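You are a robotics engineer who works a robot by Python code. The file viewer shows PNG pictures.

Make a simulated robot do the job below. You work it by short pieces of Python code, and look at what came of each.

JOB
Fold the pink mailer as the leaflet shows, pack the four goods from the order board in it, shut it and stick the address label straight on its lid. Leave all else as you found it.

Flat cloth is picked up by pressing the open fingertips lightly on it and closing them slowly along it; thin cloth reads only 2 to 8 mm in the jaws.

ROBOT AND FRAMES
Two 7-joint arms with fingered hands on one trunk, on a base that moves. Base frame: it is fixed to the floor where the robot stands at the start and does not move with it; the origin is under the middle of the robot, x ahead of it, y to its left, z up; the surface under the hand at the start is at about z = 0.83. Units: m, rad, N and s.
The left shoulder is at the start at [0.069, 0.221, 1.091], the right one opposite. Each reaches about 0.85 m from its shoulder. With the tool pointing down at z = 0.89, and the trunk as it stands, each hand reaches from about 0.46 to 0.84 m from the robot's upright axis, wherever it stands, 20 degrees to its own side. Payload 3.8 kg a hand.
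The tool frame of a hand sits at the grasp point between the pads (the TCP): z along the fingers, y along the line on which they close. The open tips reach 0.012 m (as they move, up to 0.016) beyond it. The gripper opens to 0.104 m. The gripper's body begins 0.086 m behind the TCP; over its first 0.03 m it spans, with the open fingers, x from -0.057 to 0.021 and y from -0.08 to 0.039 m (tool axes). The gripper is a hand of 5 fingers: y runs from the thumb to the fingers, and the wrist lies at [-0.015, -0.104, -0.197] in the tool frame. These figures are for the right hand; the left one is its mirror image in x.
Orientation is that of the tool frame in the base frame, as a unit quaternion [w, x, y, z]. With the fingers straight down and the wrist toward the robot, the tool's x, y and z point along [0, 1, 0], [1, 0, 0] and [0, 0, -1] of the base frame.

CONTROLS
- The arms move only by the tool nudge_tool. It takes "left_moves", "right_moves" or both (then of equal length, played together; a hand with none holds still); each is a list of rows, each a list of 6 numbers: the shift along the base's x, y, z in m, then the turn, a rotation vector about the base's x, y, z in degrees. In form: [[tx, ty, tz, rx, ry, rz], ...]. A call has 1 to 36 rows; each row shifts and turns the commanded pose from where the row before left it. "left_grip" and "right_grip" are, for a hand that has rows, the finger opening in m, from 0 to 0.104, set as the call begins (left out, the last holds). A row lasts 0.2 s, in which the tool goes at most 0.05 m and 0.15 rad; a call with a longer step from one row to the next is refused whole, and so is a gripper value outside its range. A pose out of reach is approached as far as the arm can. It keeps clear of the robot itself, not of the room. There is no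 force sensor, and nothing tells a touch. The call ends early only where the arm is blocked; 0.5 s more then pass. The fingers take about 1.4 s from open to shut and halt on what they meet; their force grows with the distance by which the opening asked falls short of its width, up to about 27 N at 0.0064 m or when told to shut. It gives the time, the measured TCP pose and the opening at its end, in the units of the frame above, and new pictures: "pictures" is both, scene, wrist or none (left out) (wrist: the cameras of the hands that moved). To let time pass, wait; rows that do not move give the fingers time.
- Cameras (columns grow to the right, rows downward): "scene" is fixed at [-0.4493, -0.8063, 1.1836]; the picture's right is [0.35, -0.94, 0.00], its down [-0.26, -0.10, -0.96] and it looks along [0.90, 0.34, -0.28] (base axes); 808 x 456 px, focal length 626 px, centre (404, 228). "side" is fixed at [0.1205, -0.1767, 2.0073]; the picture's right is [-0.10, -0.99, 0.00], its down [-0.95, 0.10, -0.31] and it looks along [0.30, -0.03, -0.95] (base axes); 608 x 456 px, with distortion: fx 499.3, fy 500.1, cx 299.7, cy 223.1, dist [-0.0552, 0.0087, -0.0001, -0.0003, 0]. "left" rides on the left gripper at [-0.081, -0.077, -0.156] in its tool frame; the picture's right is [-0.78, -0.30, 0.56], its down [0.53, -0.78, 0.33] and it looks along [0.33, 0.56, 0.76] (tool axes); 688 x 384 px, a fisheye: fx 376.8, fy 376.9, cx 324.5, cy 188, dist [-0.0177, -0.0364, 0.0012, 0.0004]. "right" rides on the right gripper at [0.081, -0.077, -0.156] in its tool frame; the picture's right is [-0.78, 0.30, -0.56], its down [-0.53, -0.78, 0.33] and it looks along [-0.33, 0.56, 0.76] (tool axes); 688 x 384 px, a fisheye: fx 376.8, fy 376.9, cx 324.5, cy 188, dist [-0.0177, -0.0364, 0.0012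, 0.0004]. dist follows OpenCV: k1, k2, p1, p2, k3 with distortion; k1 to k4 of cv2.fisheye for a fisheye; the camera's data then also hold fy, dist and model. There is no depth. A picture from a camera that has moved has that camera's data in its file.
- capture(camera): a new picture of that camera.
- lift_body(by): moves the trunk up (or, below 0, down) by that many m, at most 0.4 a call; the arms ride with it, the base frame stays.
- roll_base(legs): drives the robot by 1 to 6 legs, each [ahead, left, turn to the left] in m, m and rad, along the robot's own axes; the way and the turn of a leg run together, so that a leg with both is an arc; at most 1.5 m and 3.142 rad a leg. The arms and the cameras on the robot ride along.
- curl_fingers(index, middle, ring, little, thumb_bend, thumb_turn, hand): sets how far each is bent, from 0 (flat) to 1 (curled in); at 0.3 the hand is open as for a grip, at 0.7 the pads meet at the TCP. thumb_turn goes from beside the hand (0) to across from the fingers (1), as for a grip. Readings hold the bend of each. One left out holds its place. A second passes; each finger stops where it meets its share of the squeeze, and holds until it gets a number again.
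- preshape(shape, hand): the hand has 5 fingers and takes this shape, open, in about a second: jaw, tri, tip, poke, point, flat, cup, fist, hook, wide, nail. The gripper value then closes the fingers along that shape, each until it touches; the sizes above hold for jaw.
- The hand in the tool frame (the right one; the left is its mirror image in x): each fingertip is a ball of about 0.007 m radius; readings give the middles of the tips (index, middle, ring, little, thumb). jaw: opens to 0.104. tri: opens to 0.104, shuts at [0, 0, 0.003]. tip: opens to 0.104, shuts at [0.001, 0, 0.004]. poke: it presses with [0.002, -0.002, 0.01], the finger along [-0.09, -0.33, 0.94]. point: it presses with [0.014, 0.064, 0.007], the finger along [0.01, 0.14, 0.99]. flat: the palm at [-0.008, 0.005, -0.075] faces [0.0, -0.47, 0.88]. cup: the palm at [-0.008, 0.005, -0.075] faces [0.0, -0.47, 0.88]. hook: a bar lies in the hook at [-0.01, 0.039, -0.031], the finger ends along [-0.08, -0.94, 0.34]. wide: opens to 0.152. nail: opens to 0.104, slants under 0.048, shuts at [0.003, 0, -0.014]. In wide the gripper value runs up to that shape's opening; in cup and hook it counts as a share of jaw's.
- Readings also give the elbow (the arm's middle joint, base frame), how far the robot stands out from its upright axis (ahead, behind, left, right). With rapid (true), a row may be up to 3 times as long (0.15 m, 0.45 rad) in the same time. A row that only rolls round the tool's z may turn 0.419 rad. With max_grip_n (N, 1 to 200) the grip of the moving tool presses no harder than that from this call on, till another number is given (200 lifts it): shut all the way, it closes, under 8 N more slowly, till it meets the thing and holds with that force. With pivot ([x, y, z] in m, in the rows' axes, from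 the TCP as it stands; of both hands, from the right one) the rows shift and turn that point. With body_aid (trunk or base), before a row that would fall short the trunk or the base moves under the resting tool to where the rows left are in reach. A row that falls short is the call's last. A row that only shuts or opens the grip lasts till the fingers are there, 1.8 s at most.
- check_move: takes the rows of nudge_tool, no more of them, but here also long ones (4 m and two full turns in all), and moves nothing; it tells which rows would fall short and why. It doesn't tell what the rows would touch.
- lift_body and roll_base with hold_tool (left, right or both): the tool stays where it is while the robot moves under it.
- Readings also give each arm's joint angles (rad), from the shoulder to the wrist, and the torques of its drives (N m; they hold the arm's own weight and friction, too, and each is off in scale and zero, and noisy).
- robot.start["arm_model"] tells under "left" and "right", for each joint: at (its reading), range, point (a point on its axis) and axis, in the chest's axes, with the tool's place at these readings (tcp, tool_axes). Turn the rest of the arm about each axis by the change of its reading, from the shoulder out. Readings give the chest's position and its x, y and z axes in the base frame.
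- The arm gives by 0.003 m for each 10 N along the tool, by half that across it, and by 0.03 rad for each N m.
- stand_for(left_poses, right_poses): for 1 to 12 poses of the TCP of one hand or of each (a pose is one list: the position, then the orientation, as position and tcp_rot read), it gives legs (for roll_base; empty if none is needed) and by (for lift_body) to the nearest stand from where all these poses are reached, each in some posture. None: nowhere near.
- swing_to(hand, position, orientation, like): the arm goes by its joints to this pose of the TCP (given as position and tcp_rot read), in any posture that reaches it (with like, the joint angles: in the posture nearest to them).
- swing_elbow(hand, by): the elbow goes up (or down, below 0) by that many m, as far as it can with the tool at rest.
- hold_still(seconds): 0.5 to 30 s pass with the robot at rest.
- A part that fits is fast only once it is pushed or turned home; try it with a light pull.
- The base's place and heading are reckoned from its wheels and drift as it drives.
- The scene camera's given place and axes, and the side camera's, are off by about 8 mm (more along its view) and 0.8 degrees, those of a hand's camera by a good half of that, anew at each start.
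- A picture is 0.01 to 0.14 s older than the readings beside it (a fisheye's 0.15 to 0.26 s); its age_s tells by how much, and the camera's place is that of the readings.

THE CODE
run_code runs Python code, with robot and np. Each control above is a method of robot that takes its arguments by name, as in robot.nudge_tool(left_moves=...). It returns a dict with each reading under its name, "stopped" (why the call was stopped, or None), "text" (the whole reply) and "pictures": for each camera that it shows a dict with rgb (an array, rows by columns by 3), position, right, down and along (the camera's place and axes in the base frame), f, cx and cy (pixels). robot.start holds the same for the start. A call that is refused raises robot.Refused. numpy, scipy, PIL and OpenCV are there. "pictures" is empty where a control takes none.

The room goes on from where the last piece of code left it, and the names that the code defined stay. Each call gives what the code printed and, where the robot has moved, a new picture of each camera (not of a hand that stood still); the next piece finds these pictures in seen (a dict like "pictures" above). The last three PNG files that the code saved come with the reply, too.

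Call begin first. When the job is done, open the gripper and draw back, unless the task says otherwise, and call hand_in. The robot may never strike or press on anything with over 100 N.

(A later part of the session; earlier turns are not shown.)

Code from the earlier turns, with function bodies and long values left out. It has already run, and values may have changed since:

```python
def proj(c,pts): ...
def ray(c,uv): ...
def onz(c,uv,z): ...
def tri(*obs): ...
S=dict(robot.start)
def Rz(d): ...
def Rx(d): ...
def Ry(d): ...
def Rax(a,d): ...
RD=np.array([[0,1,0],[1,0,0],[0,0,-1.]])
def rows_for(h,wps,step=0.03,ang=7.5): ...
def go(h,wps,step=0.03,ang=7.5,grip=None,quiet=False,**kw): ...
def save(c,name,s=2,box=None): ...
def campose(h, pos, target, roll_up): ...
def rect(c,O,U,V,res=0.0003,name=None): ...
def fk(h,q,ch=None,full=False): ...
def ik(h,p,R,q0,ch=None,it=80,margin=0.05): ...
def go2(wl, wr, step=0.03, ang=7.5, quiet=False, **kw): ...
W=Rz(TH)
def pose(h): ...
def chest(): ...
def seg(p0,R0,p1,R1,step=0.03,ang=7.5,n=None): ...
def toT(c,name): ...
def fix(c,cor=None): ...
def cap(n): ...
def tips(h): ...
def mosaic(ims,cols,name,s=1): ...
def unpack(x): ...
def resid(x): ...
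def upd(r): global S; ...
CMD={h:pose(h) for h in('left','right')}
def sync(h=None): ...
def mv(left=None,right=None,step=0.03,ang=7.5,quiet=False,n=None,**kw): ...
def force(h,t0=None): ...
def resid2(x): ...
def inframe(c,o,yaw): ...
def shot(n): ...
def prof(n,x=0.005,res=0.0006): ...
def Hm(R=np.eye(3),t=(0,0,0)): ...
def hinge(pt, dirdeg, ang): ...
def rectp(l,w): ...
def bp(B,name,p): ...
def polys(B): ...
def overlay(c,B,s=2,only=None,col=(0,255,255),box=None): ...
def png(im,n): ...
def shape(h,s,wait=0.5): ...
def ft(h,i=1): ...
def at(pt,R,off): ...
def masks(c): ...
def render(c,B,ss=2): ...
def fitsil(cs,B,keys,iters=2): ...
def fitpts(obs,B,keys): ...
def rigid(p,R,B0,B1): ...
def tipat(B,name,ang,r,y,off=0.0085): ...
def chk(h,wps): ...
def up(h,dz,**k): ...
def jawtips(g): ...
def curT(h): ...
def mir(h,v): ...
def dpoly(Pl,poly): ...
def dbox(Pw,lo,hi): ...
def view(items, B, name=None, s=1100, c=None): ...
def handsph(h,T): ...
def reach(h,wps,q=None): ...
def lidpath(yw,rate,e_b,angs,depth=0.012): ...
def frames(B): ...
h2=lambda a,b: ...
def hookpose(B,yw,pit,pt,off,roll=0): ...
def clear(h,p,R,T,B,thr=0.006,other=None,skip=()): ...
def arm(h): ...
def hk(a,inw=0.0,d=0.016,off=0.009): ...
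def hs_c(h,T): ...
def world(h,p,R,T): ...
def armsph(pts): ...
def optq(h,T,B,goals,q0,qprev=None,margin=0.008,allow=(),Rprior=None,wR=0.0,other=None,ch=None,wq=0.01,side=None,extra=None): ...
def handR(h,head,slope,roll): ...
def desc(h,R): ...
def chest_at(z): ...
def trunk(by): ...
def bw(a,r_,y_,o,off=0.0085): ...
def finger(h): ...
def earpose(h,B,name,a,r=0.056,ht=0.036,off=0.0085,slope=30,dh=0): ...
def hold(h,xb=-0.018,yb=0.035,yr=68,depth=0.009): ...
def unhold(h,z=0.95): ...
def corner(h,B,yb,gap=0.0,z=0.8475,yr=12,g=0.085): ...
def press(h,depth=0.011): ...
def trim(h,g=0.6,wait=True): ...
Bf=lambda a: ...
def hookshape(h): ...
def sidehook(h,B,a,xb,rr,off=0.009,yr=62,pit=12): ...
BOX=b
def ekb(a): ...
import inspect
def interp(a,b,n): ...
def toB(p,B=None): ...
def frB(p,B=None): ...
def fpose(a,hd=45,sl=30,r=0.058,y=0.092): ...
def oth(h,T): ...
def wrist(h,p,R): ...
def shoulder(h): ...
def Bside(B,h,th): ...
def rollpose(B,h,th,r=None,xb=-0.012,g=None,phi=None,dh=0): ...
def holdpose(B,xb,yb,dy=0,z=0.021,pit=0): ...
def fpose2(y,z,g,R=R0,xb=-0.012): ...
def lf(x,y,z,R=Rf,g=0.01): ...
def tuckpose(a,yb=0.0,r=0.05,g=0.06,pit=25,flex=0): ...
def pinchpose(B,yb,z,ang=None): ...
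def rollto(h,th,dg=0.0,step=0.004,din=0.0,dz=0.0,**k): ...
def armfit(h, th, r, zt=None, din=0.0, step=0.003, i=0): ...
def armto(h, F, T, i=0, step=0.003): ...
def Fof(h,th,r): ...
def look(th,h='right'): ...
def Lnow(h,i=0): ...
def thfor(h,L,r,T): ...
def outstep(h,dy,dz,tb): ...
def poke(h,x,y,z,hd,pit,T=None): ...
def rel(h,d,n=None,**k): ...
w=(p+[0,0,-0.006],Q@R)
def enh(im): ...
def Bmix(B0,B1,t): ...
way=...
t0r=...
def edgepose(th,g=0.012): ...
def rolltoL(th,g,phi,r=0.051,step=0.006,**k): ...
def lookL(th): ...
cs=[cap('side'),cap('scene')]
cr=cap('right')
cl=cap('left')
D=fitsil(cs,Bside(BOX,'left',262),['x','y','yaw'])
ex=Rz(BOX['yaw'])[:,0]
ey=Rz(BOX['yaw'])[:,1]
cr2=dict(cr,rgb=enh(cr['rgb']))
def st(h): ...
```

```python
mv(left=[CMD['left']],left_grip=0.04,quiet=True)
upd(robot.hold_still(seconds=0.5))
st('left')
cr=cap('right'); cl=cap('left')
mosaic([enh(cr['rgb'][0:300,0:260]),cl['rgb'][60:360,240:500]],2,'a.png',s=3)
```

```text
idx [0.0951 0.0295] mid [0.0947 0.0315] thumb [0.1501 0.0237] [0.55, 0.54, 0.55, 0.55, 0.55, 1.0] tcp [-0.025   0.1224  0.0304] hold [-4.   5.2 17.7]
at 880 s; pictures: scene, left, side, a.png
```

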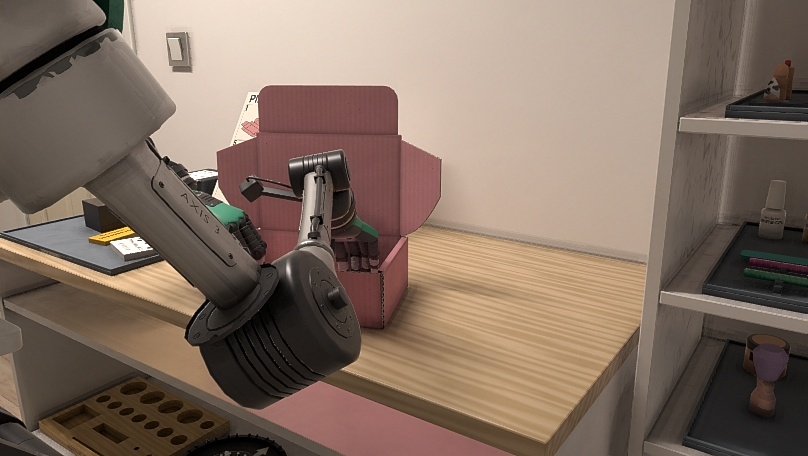

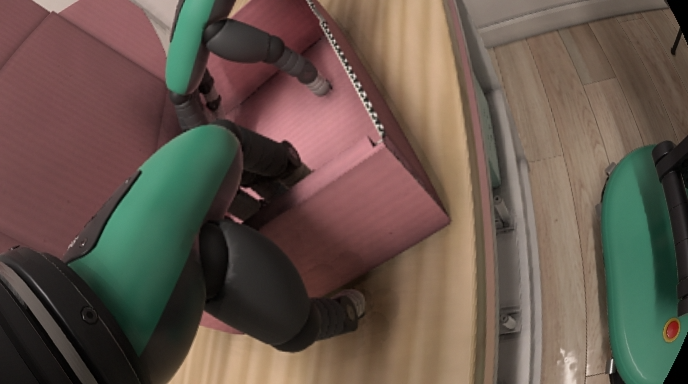

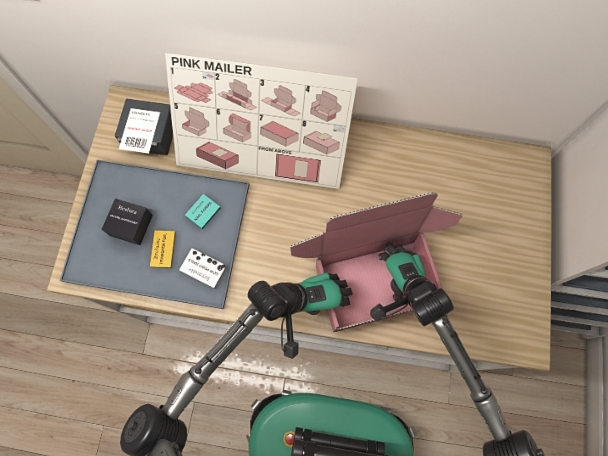

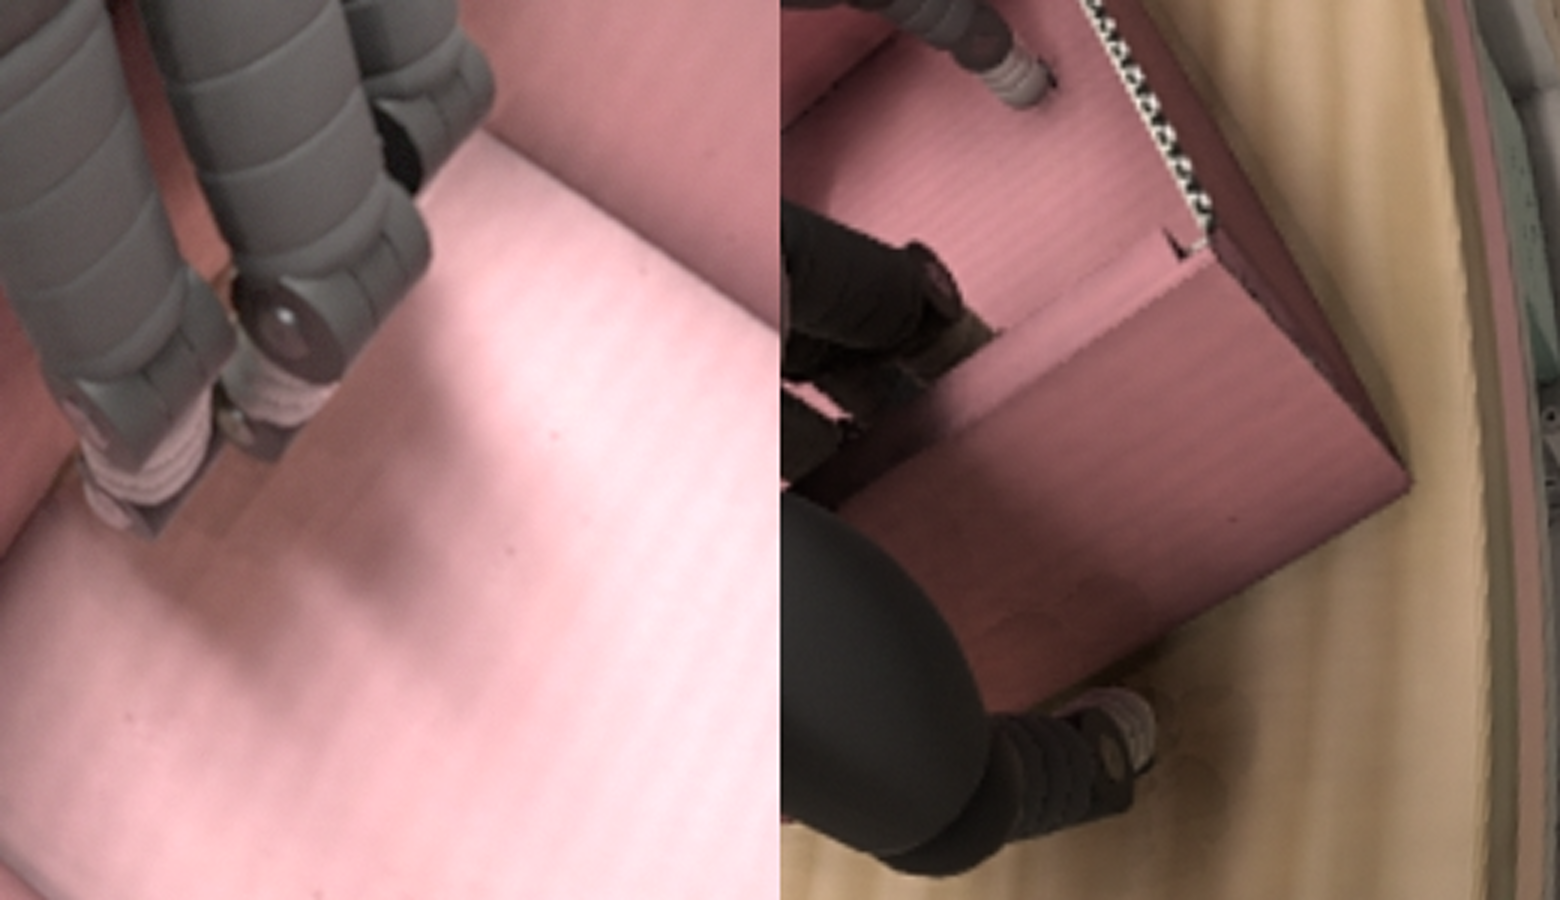

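```python
p,R=CMD['left']
mv(left=[(p+[0,0,0.085],R),(p+[0,0,0.10]+ey*0.05-ex*0.02,R)],step=0.015,quiet=True)
BOX.update(sideL=90,spL=90,inL=90,eFL=90,eBL=90)
cr=cap('right'); cl=cap('left'); cs=[cap('side'),cap('scene')]
D=fitsil(cs,dict(BOX),['x','y','yaw','lid'])
mosaic([enh(cr['rgb'][0:300,0:260]),cl['rgb'][60:360,240:500]],2,'a.png',s=3)
```

```text
{'x': 0.4119, 'y': -0.2801, 'yaw': 23.6422, 'lid': -0.6384} it 4 err 4476.1
at 883 s; pictures: scene, left, side, a.png
```

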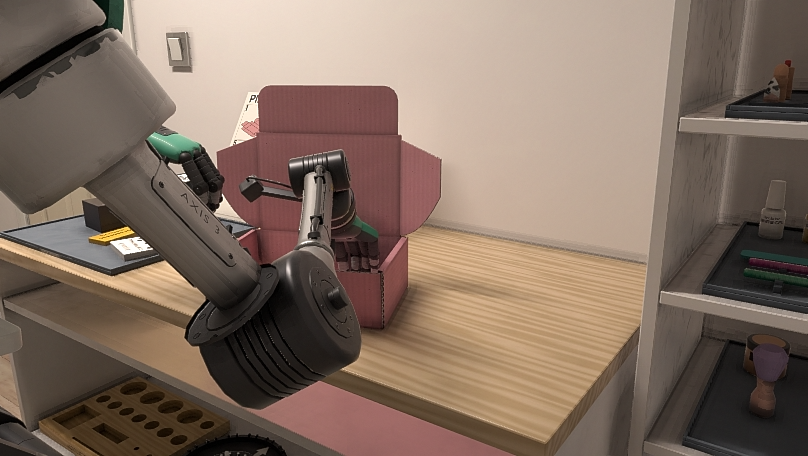

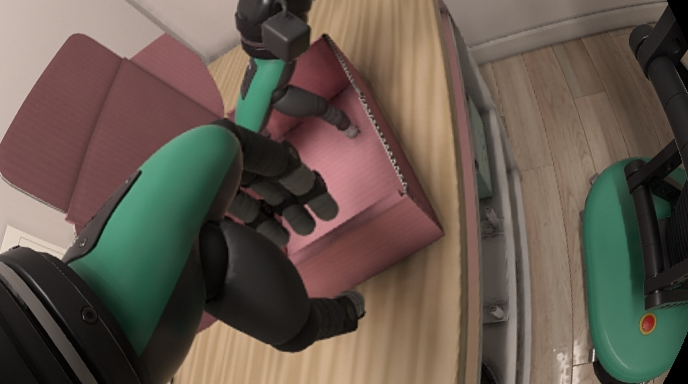

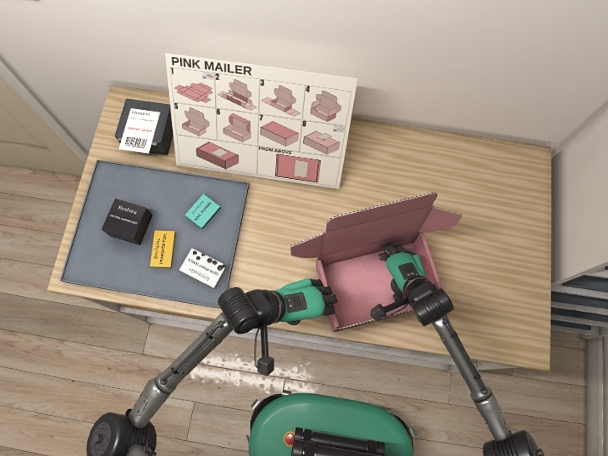

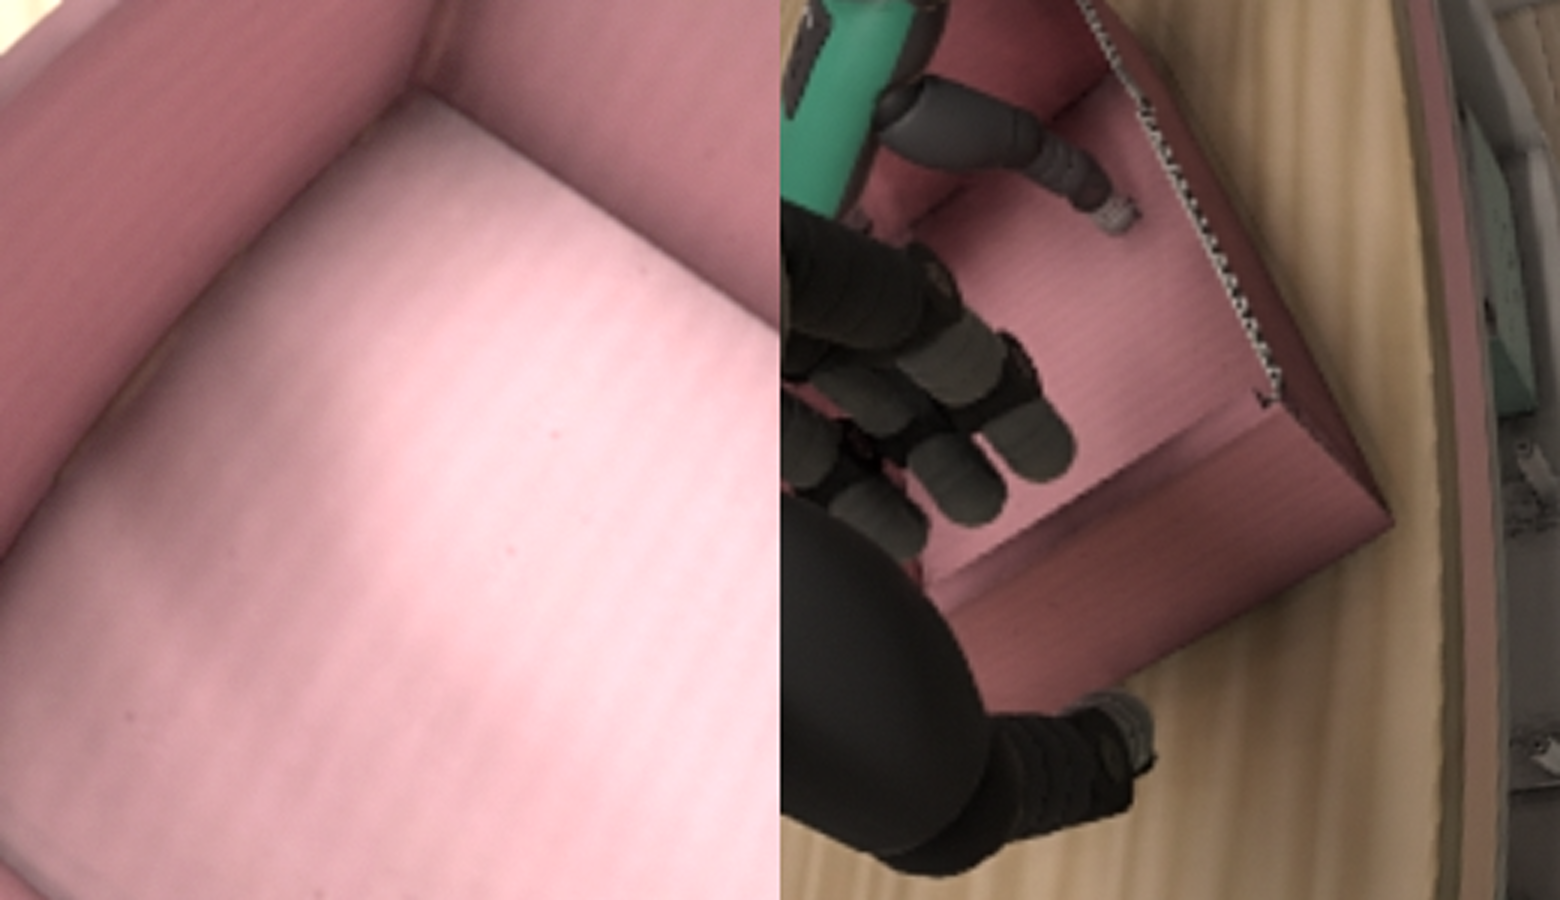

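```python
BOX.update(x=D['x'],y=D['y'],yaw=D['yaw'],lid=-1)
p,R=pose('right')
mv(right=[(p+[0,0,0.004],R),(p+[0,0,0.11]-ex*0.01,R),(np.array([0.28,-0.50,0.99]),Rz(20)@Ry(-10)@RD)],step=0.02,quiet=True)
w=(np.array([0.33,0.12,1.0]),Rz(15)@Ry(-10)@RD)
way=[(np.array([0.31,-0.02,1.0]),Rz(-25)@Ry(-8)@RD),w]
if chk('left',way): mv(left=way,step=0.03,left_grip=0.104,quiet=True)
cl=cap('left'); cs=[cap('side'),cap('scene')]
save(cl,'a.png',s=2)
save(cs[0]['rgb'][170:310,80:250],'b.png',s=7)
save(cs[1]['rgb'][180:280,60:230],'c.png',s=8)
```

```text
MSG: ['right hand out of reach, approached as far as the arm can: row 19 (row 19: joint 4 at its end (1 is at the shoulder); short by 0.01 m and 0.017 rad)']
right [ 0.2879 -0.4925  0.9874] err mm [ 7.9  7.5 -2.6] ang 0.76 gap 0.0867
Traceback (most recent call last):
  File "code178", line 3, in <module>
    mv(right=[(p+[0,0,0.004],R),(p+[0,0,0.11]-ex*0.01,R),(np.array([0.28,-0.50,0.99]),Rz(20)@Ry(-10)@RD)],step=0.02,quiet=True)
    ~~^^^^^^^^^^^^^^^^^^^^^^^^^^^^^^^^^^^^^^^^^^^^^^^^^^^^^^^^^^^^^^^^^^^^^^^^^^^^^^^^^^^^^^^^^^^^^^^^^^^^^^^^^^^^^^^^^^^^^^^^^
  File "code17", line 35, in mv
    if bad: raise RuntimeError('move fell short or was stopped')
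            ^^^^^^^^^^^^^^^^^^^^^^^^^^^^^^^^^^^^^^^^^^^^^^^^^^^^
RuntimeError: move fell short or was stopped
at 887 s; pictures: scene, right, side
```

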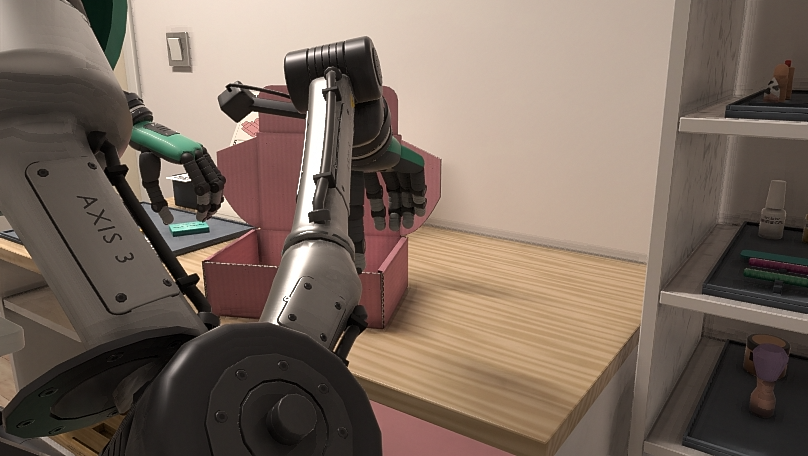

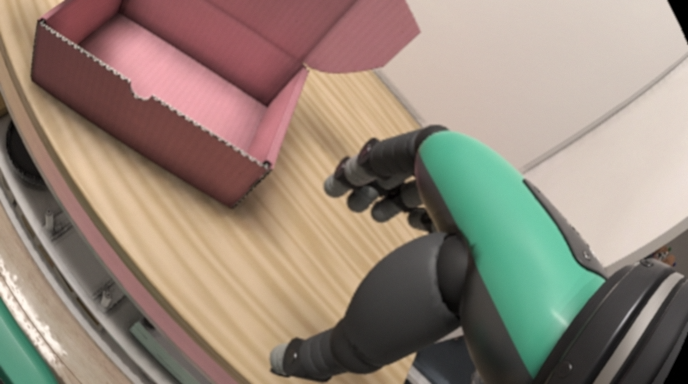

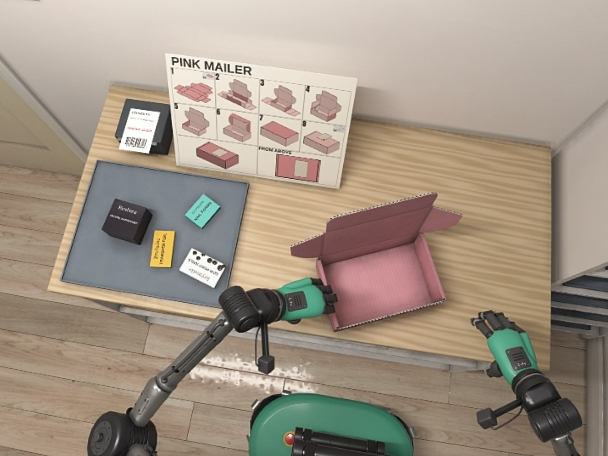

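```python
rel('right',[0.03,-0.03,-0.01],n=3)
upd(robot.hold_still(seconds=0.5))
print(pose('right')[0]-CMD['right'][0])
CMD['right']=pose('right')
w=(np.array([0.35,0.12,0.99]),Rz(10)@Ry(-5)@RD)
way=[(np.array([0.33,-0.02,0.98]),Rz(-30)@Ry(-5)@RD),w]
if chk('left',way): mv(left=way,step=0.03,left_grip=0.104,quiet=True)
cl=cap('left'); cs=[cap('side'),cap('scene')]
save(cl,'a.png',s=2)
save(cs[0]['rgb'][170:310,80:250],'b.png',s=7)
save(cs[1]['rgb'][180:280,60:230],'c.png',s=8)
```

```text
[-0.0004 -0.0015  0.0004]
['every row is in reach']
at 892 s; pictures: scene, right, left, side, a.png, b.png, c.png
```

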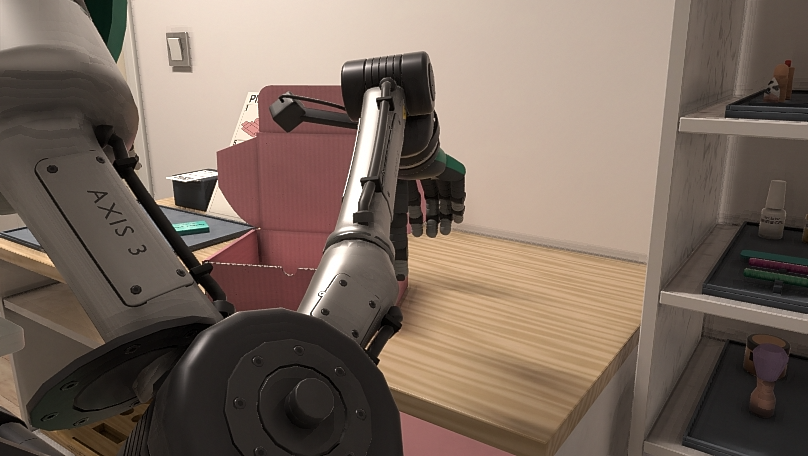

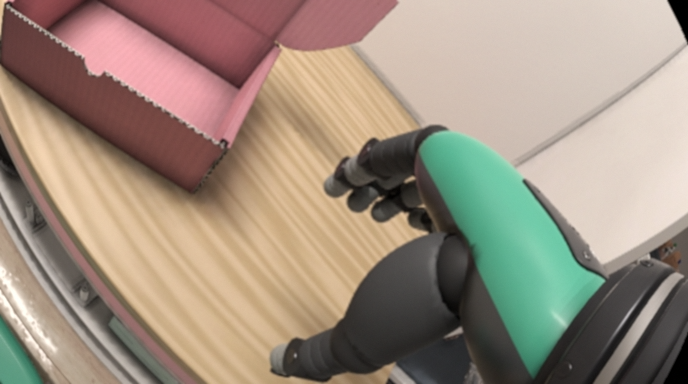

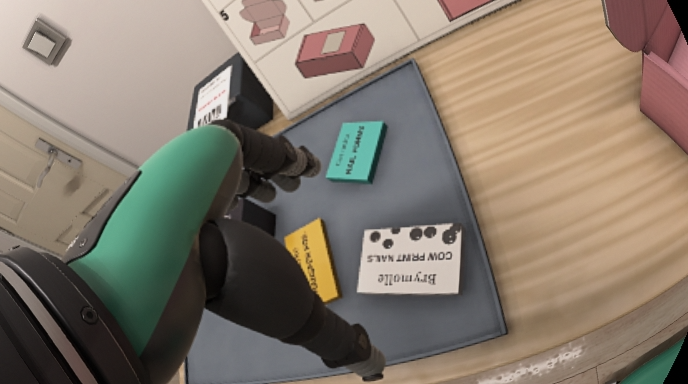

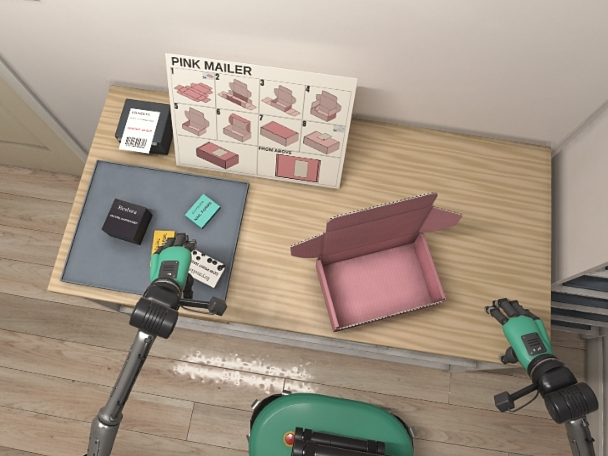

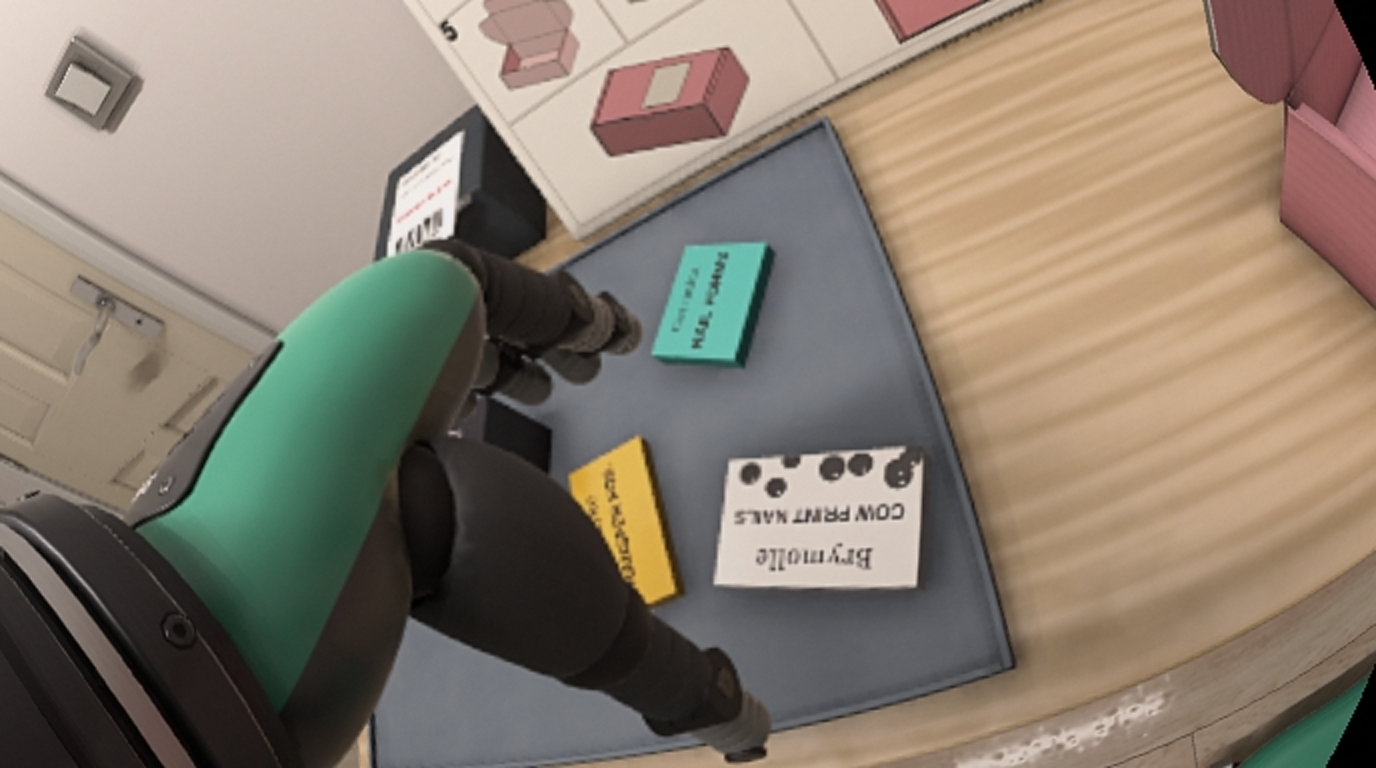

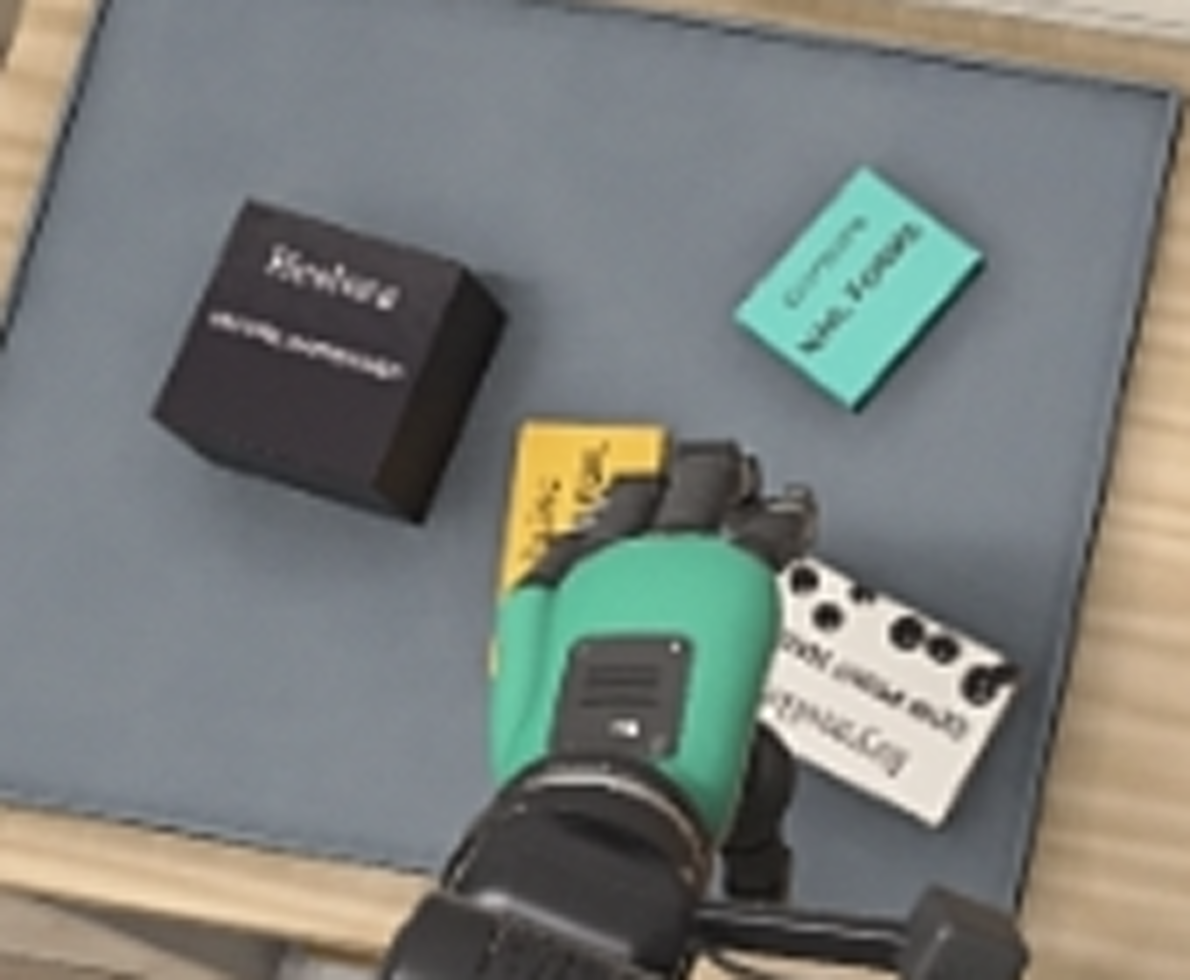

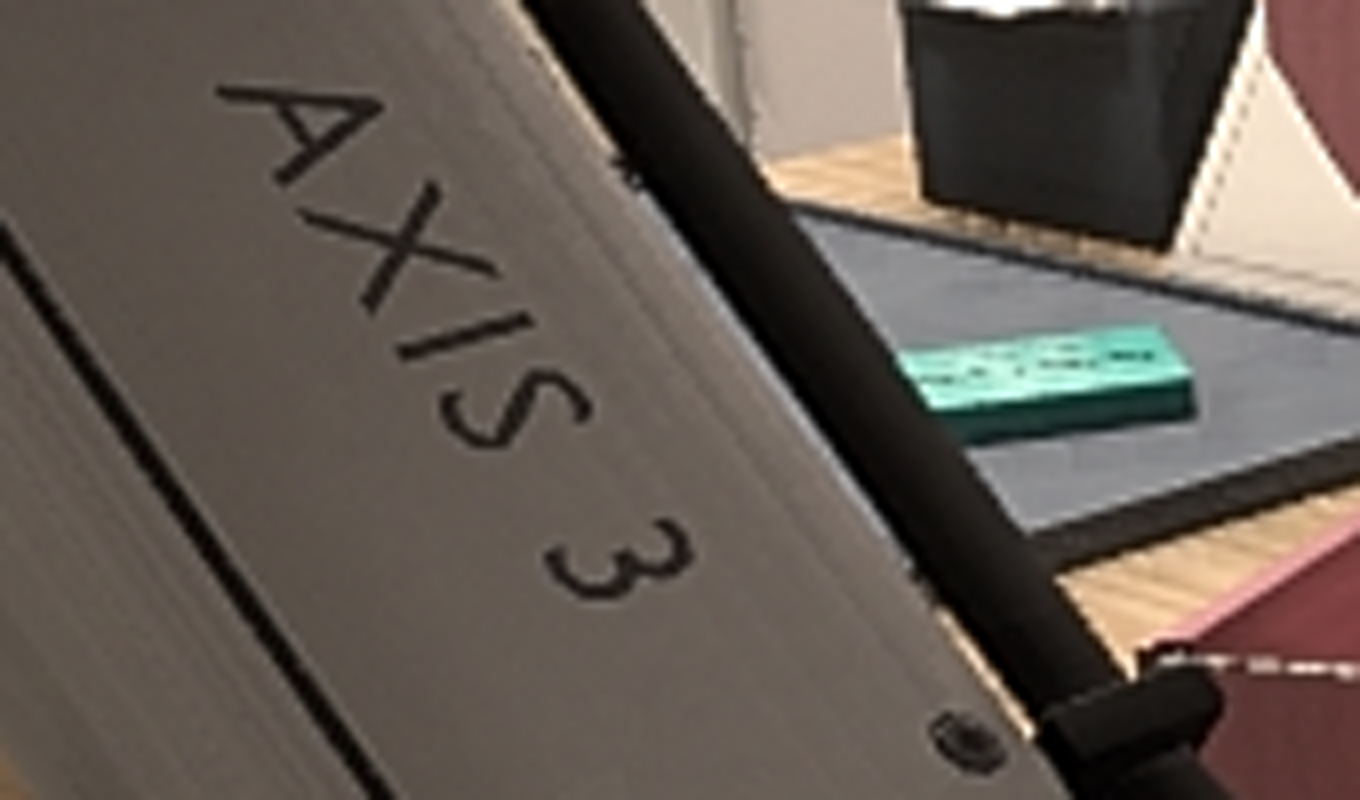

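```python
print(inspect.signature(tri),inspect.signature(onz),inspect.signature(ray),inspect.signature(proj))
sd=cs[0]
f=lambda p:((p[0]+0.5)/3.638-0.5,(p[1]+0.5)/3.638-0.5)
g=lambda p:((p[0]+0.5)/2-0.5,(p[1]+0.5)/2-0.5)
def tri2(obs):
    A=np.zeros((3,3)); b=np.zeros(3); L=[]
    for c,px in obs:
        o=np.array(c['position']); d=onz(c,px,0.5)-o; d/=np.linalg.norm(d); M=np.eye(3)-np.outer(d,d); A+=M; b+=M@o; L.append((o,M))
    x=np.linalg.solve(A,b); return x,max(np.linalg.norm(M@(x-o)) for o,M in L)
pairs={'teal':[((741,706),(686,246)),((803,753),(768,242)),((733,828),(737,363)),((672,782),(651,355))],
'white':[((696,902),(729,459)),((820,970),(924,446)),((779,1048),(918,587)),((652,982),(714,585))],
'yellow':[((637,839),(639,437)),((561,839),(568,477)),((624,972),(678,596))],
'board':[((904,666),(827,121)),((812,1119),(1014,665))]}
try:
  for k,v in pairs.items():
    for a,b in v:
        x,e=tri2([(sd,f(a)),(cl,g(b))]); print(k,np.round(x,4),round(e,4))
except Exception as e: print(repr(e))
```

```text
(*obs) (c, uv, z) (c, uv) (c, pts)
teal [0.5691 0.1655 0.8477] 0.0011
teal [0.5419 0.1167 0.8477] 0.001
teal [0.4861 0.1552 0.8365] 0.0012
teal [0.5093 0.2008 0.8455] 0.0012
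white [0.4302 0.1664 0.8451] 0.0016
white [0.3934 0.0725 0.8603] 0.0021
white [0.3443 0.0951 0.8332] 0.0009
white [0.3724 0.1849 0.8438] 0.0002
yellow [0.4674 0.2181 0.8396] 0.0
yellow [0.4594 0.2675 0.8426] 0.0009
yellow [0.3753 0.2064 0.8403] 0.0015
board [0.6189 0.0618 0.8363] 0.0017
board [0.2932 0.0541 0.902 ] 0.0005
at 892 s; pictures: none, as the robot has not moved
```

```python
ex=Rz(BOX['yaw'])[:,0]; ey=Rz(BOX['yaw'])[:,1]
Rp=Rz(BOX['yaw']-5)@RD
pp=(frB([-0.079,0.028,0.036]),Rp)
B1=dict(BOX,x=0.435,y=-0.15,yaw=0)
way=[(np.array([0.34,-0.08,0.99]),Rz(0)@RD),(pp[0]+[0,0,0.085],Rp)]
ws=[rigid(pp[0]+[0,0,0.001],Rp,BOX,Bmix(BOX,B1,t)) for t in np.linspace(0,1,6)[1:]]
print([clear('left',*w,jawtips(0.045),BOX,thr=0.01) for a,b in zip([CMD['left']]+way[:-1],way) for w in interp(a,b,4)])
if chk('left',way+[pp]+ws):
    mv(left=way,step=0.03,left_grip=0.045,quiet=True)
    trim('left')
    mv(left=[pp],step=0.015,quiet=True)
    mv(left=[CMD['left']],left_grip=0.0,max_grip_n=20,quiet=True)
    upd(robot.hold_still(seconds=0.5))
    mv(left=ws,step=0.008,ang=2.5,quiet=True)
    mv(left=[CMD['left']],left_grip=0.04,max_grip_n=200,quiet=True)
    p,R=CMD['left']
    mv(left=[(p+[0,0,0.09],R)],step=0.02,quiet=True)
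    cs=[cap('side'),cap('scene')]
    D=fitsil(cs,dict(B1),['x','y','yaw'])
    save(overlay(cs[0],D,2),'a.png',s=1)
```

```text
[{}, {}, {}, {}, {}, {}, {}, {}]
['every row is in reach']
{'x': 0.4364, 'y': -0.1425, 'yaw': 3.867} it 6 err 5200.3
at 909 s; pictures: scene, left, side, a.png
```

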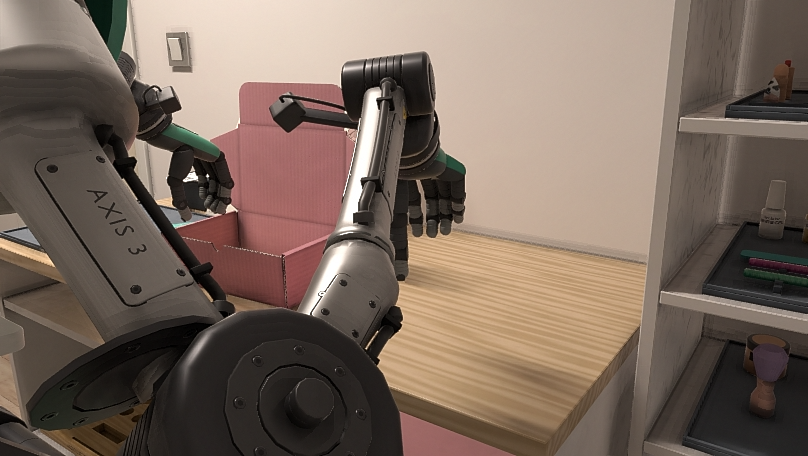

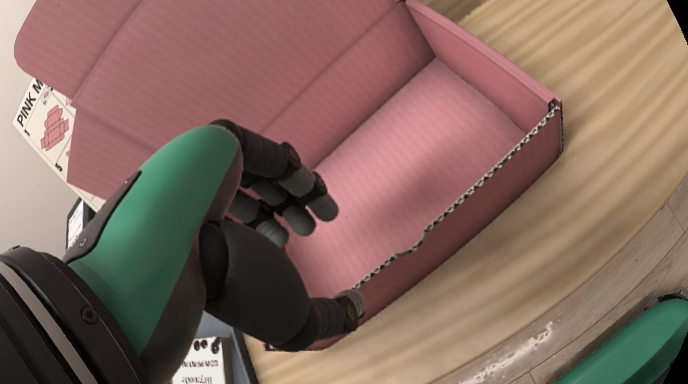

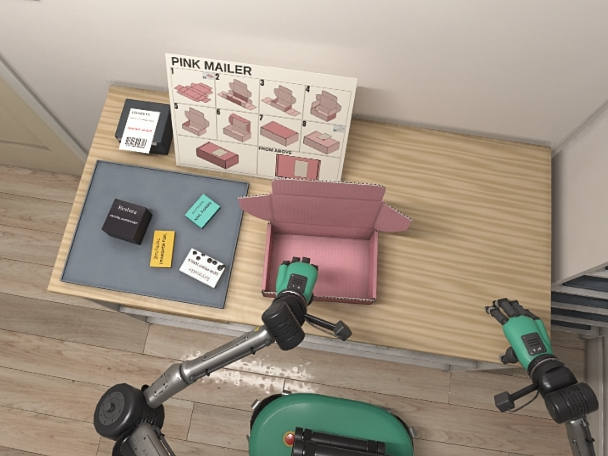

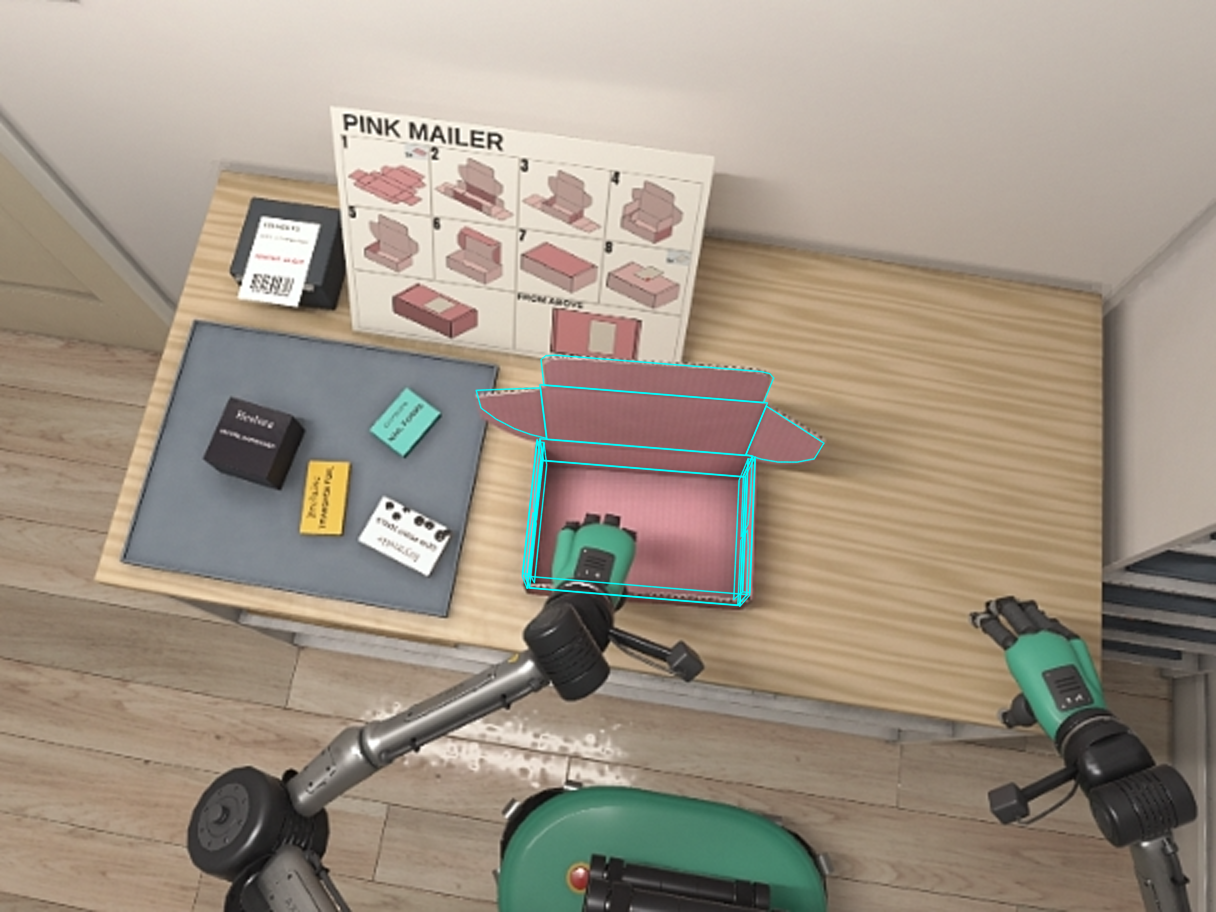

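```python
BOX.update(x=D['x'],y=D['y'],yaw=D['yaw'])
print(S['robot x, y, heading'], np.degrees(S['robot x, y, heading'][2])+14.7)
r=robot.roll_base(legs=[[0,0.14,0]]); upd(r); print(r['stopped'],S['robot x, y, heading'], W.T@np.array(S['robot x, y, heading'][:2]+[0]))
upd(robot.hold_still(seconds=0.5))
CMD['left']=pose('left'); CMD['right']=pose('right')
print(pose('left')[0],pose('right')[0],chest()[0])
w=(np.array([0.37,0.10,0.93]),Rz(35)@Ry(-35)@RD)
way=[(np.array([0.37,0.08,0.99]),Rz(15)@Ry(-10)@RD)]
print(clear('left',*w,jawtips(0.104),BOX))
if chk('left',way): mv(left=way,step=0.03,left_grip=0.104,quiet=True)
cl=cap('left'); cs=[cap('side'),cap('scene')]
save(overlay(cl,BOX,2),'a.png',s=1)
save(cs[1]['rgb'][180:280,60:230],'c.png',s=8)
```

```text
[-0.1679, -0.2412, -0.275] -1.0563393660976406
None [-0.1345, -0.1077, -0.279] [-0.1028 -0.1383  0.    ]
[0.3548 0.0134 0.9564] [ 0.3184 -0.3888  0.9773] [-0.1086 -0.1383  1.227 ]
{}
['every row is in reach']
at 912 s; pictures: scene, right, left, side, a.png, c.png
```

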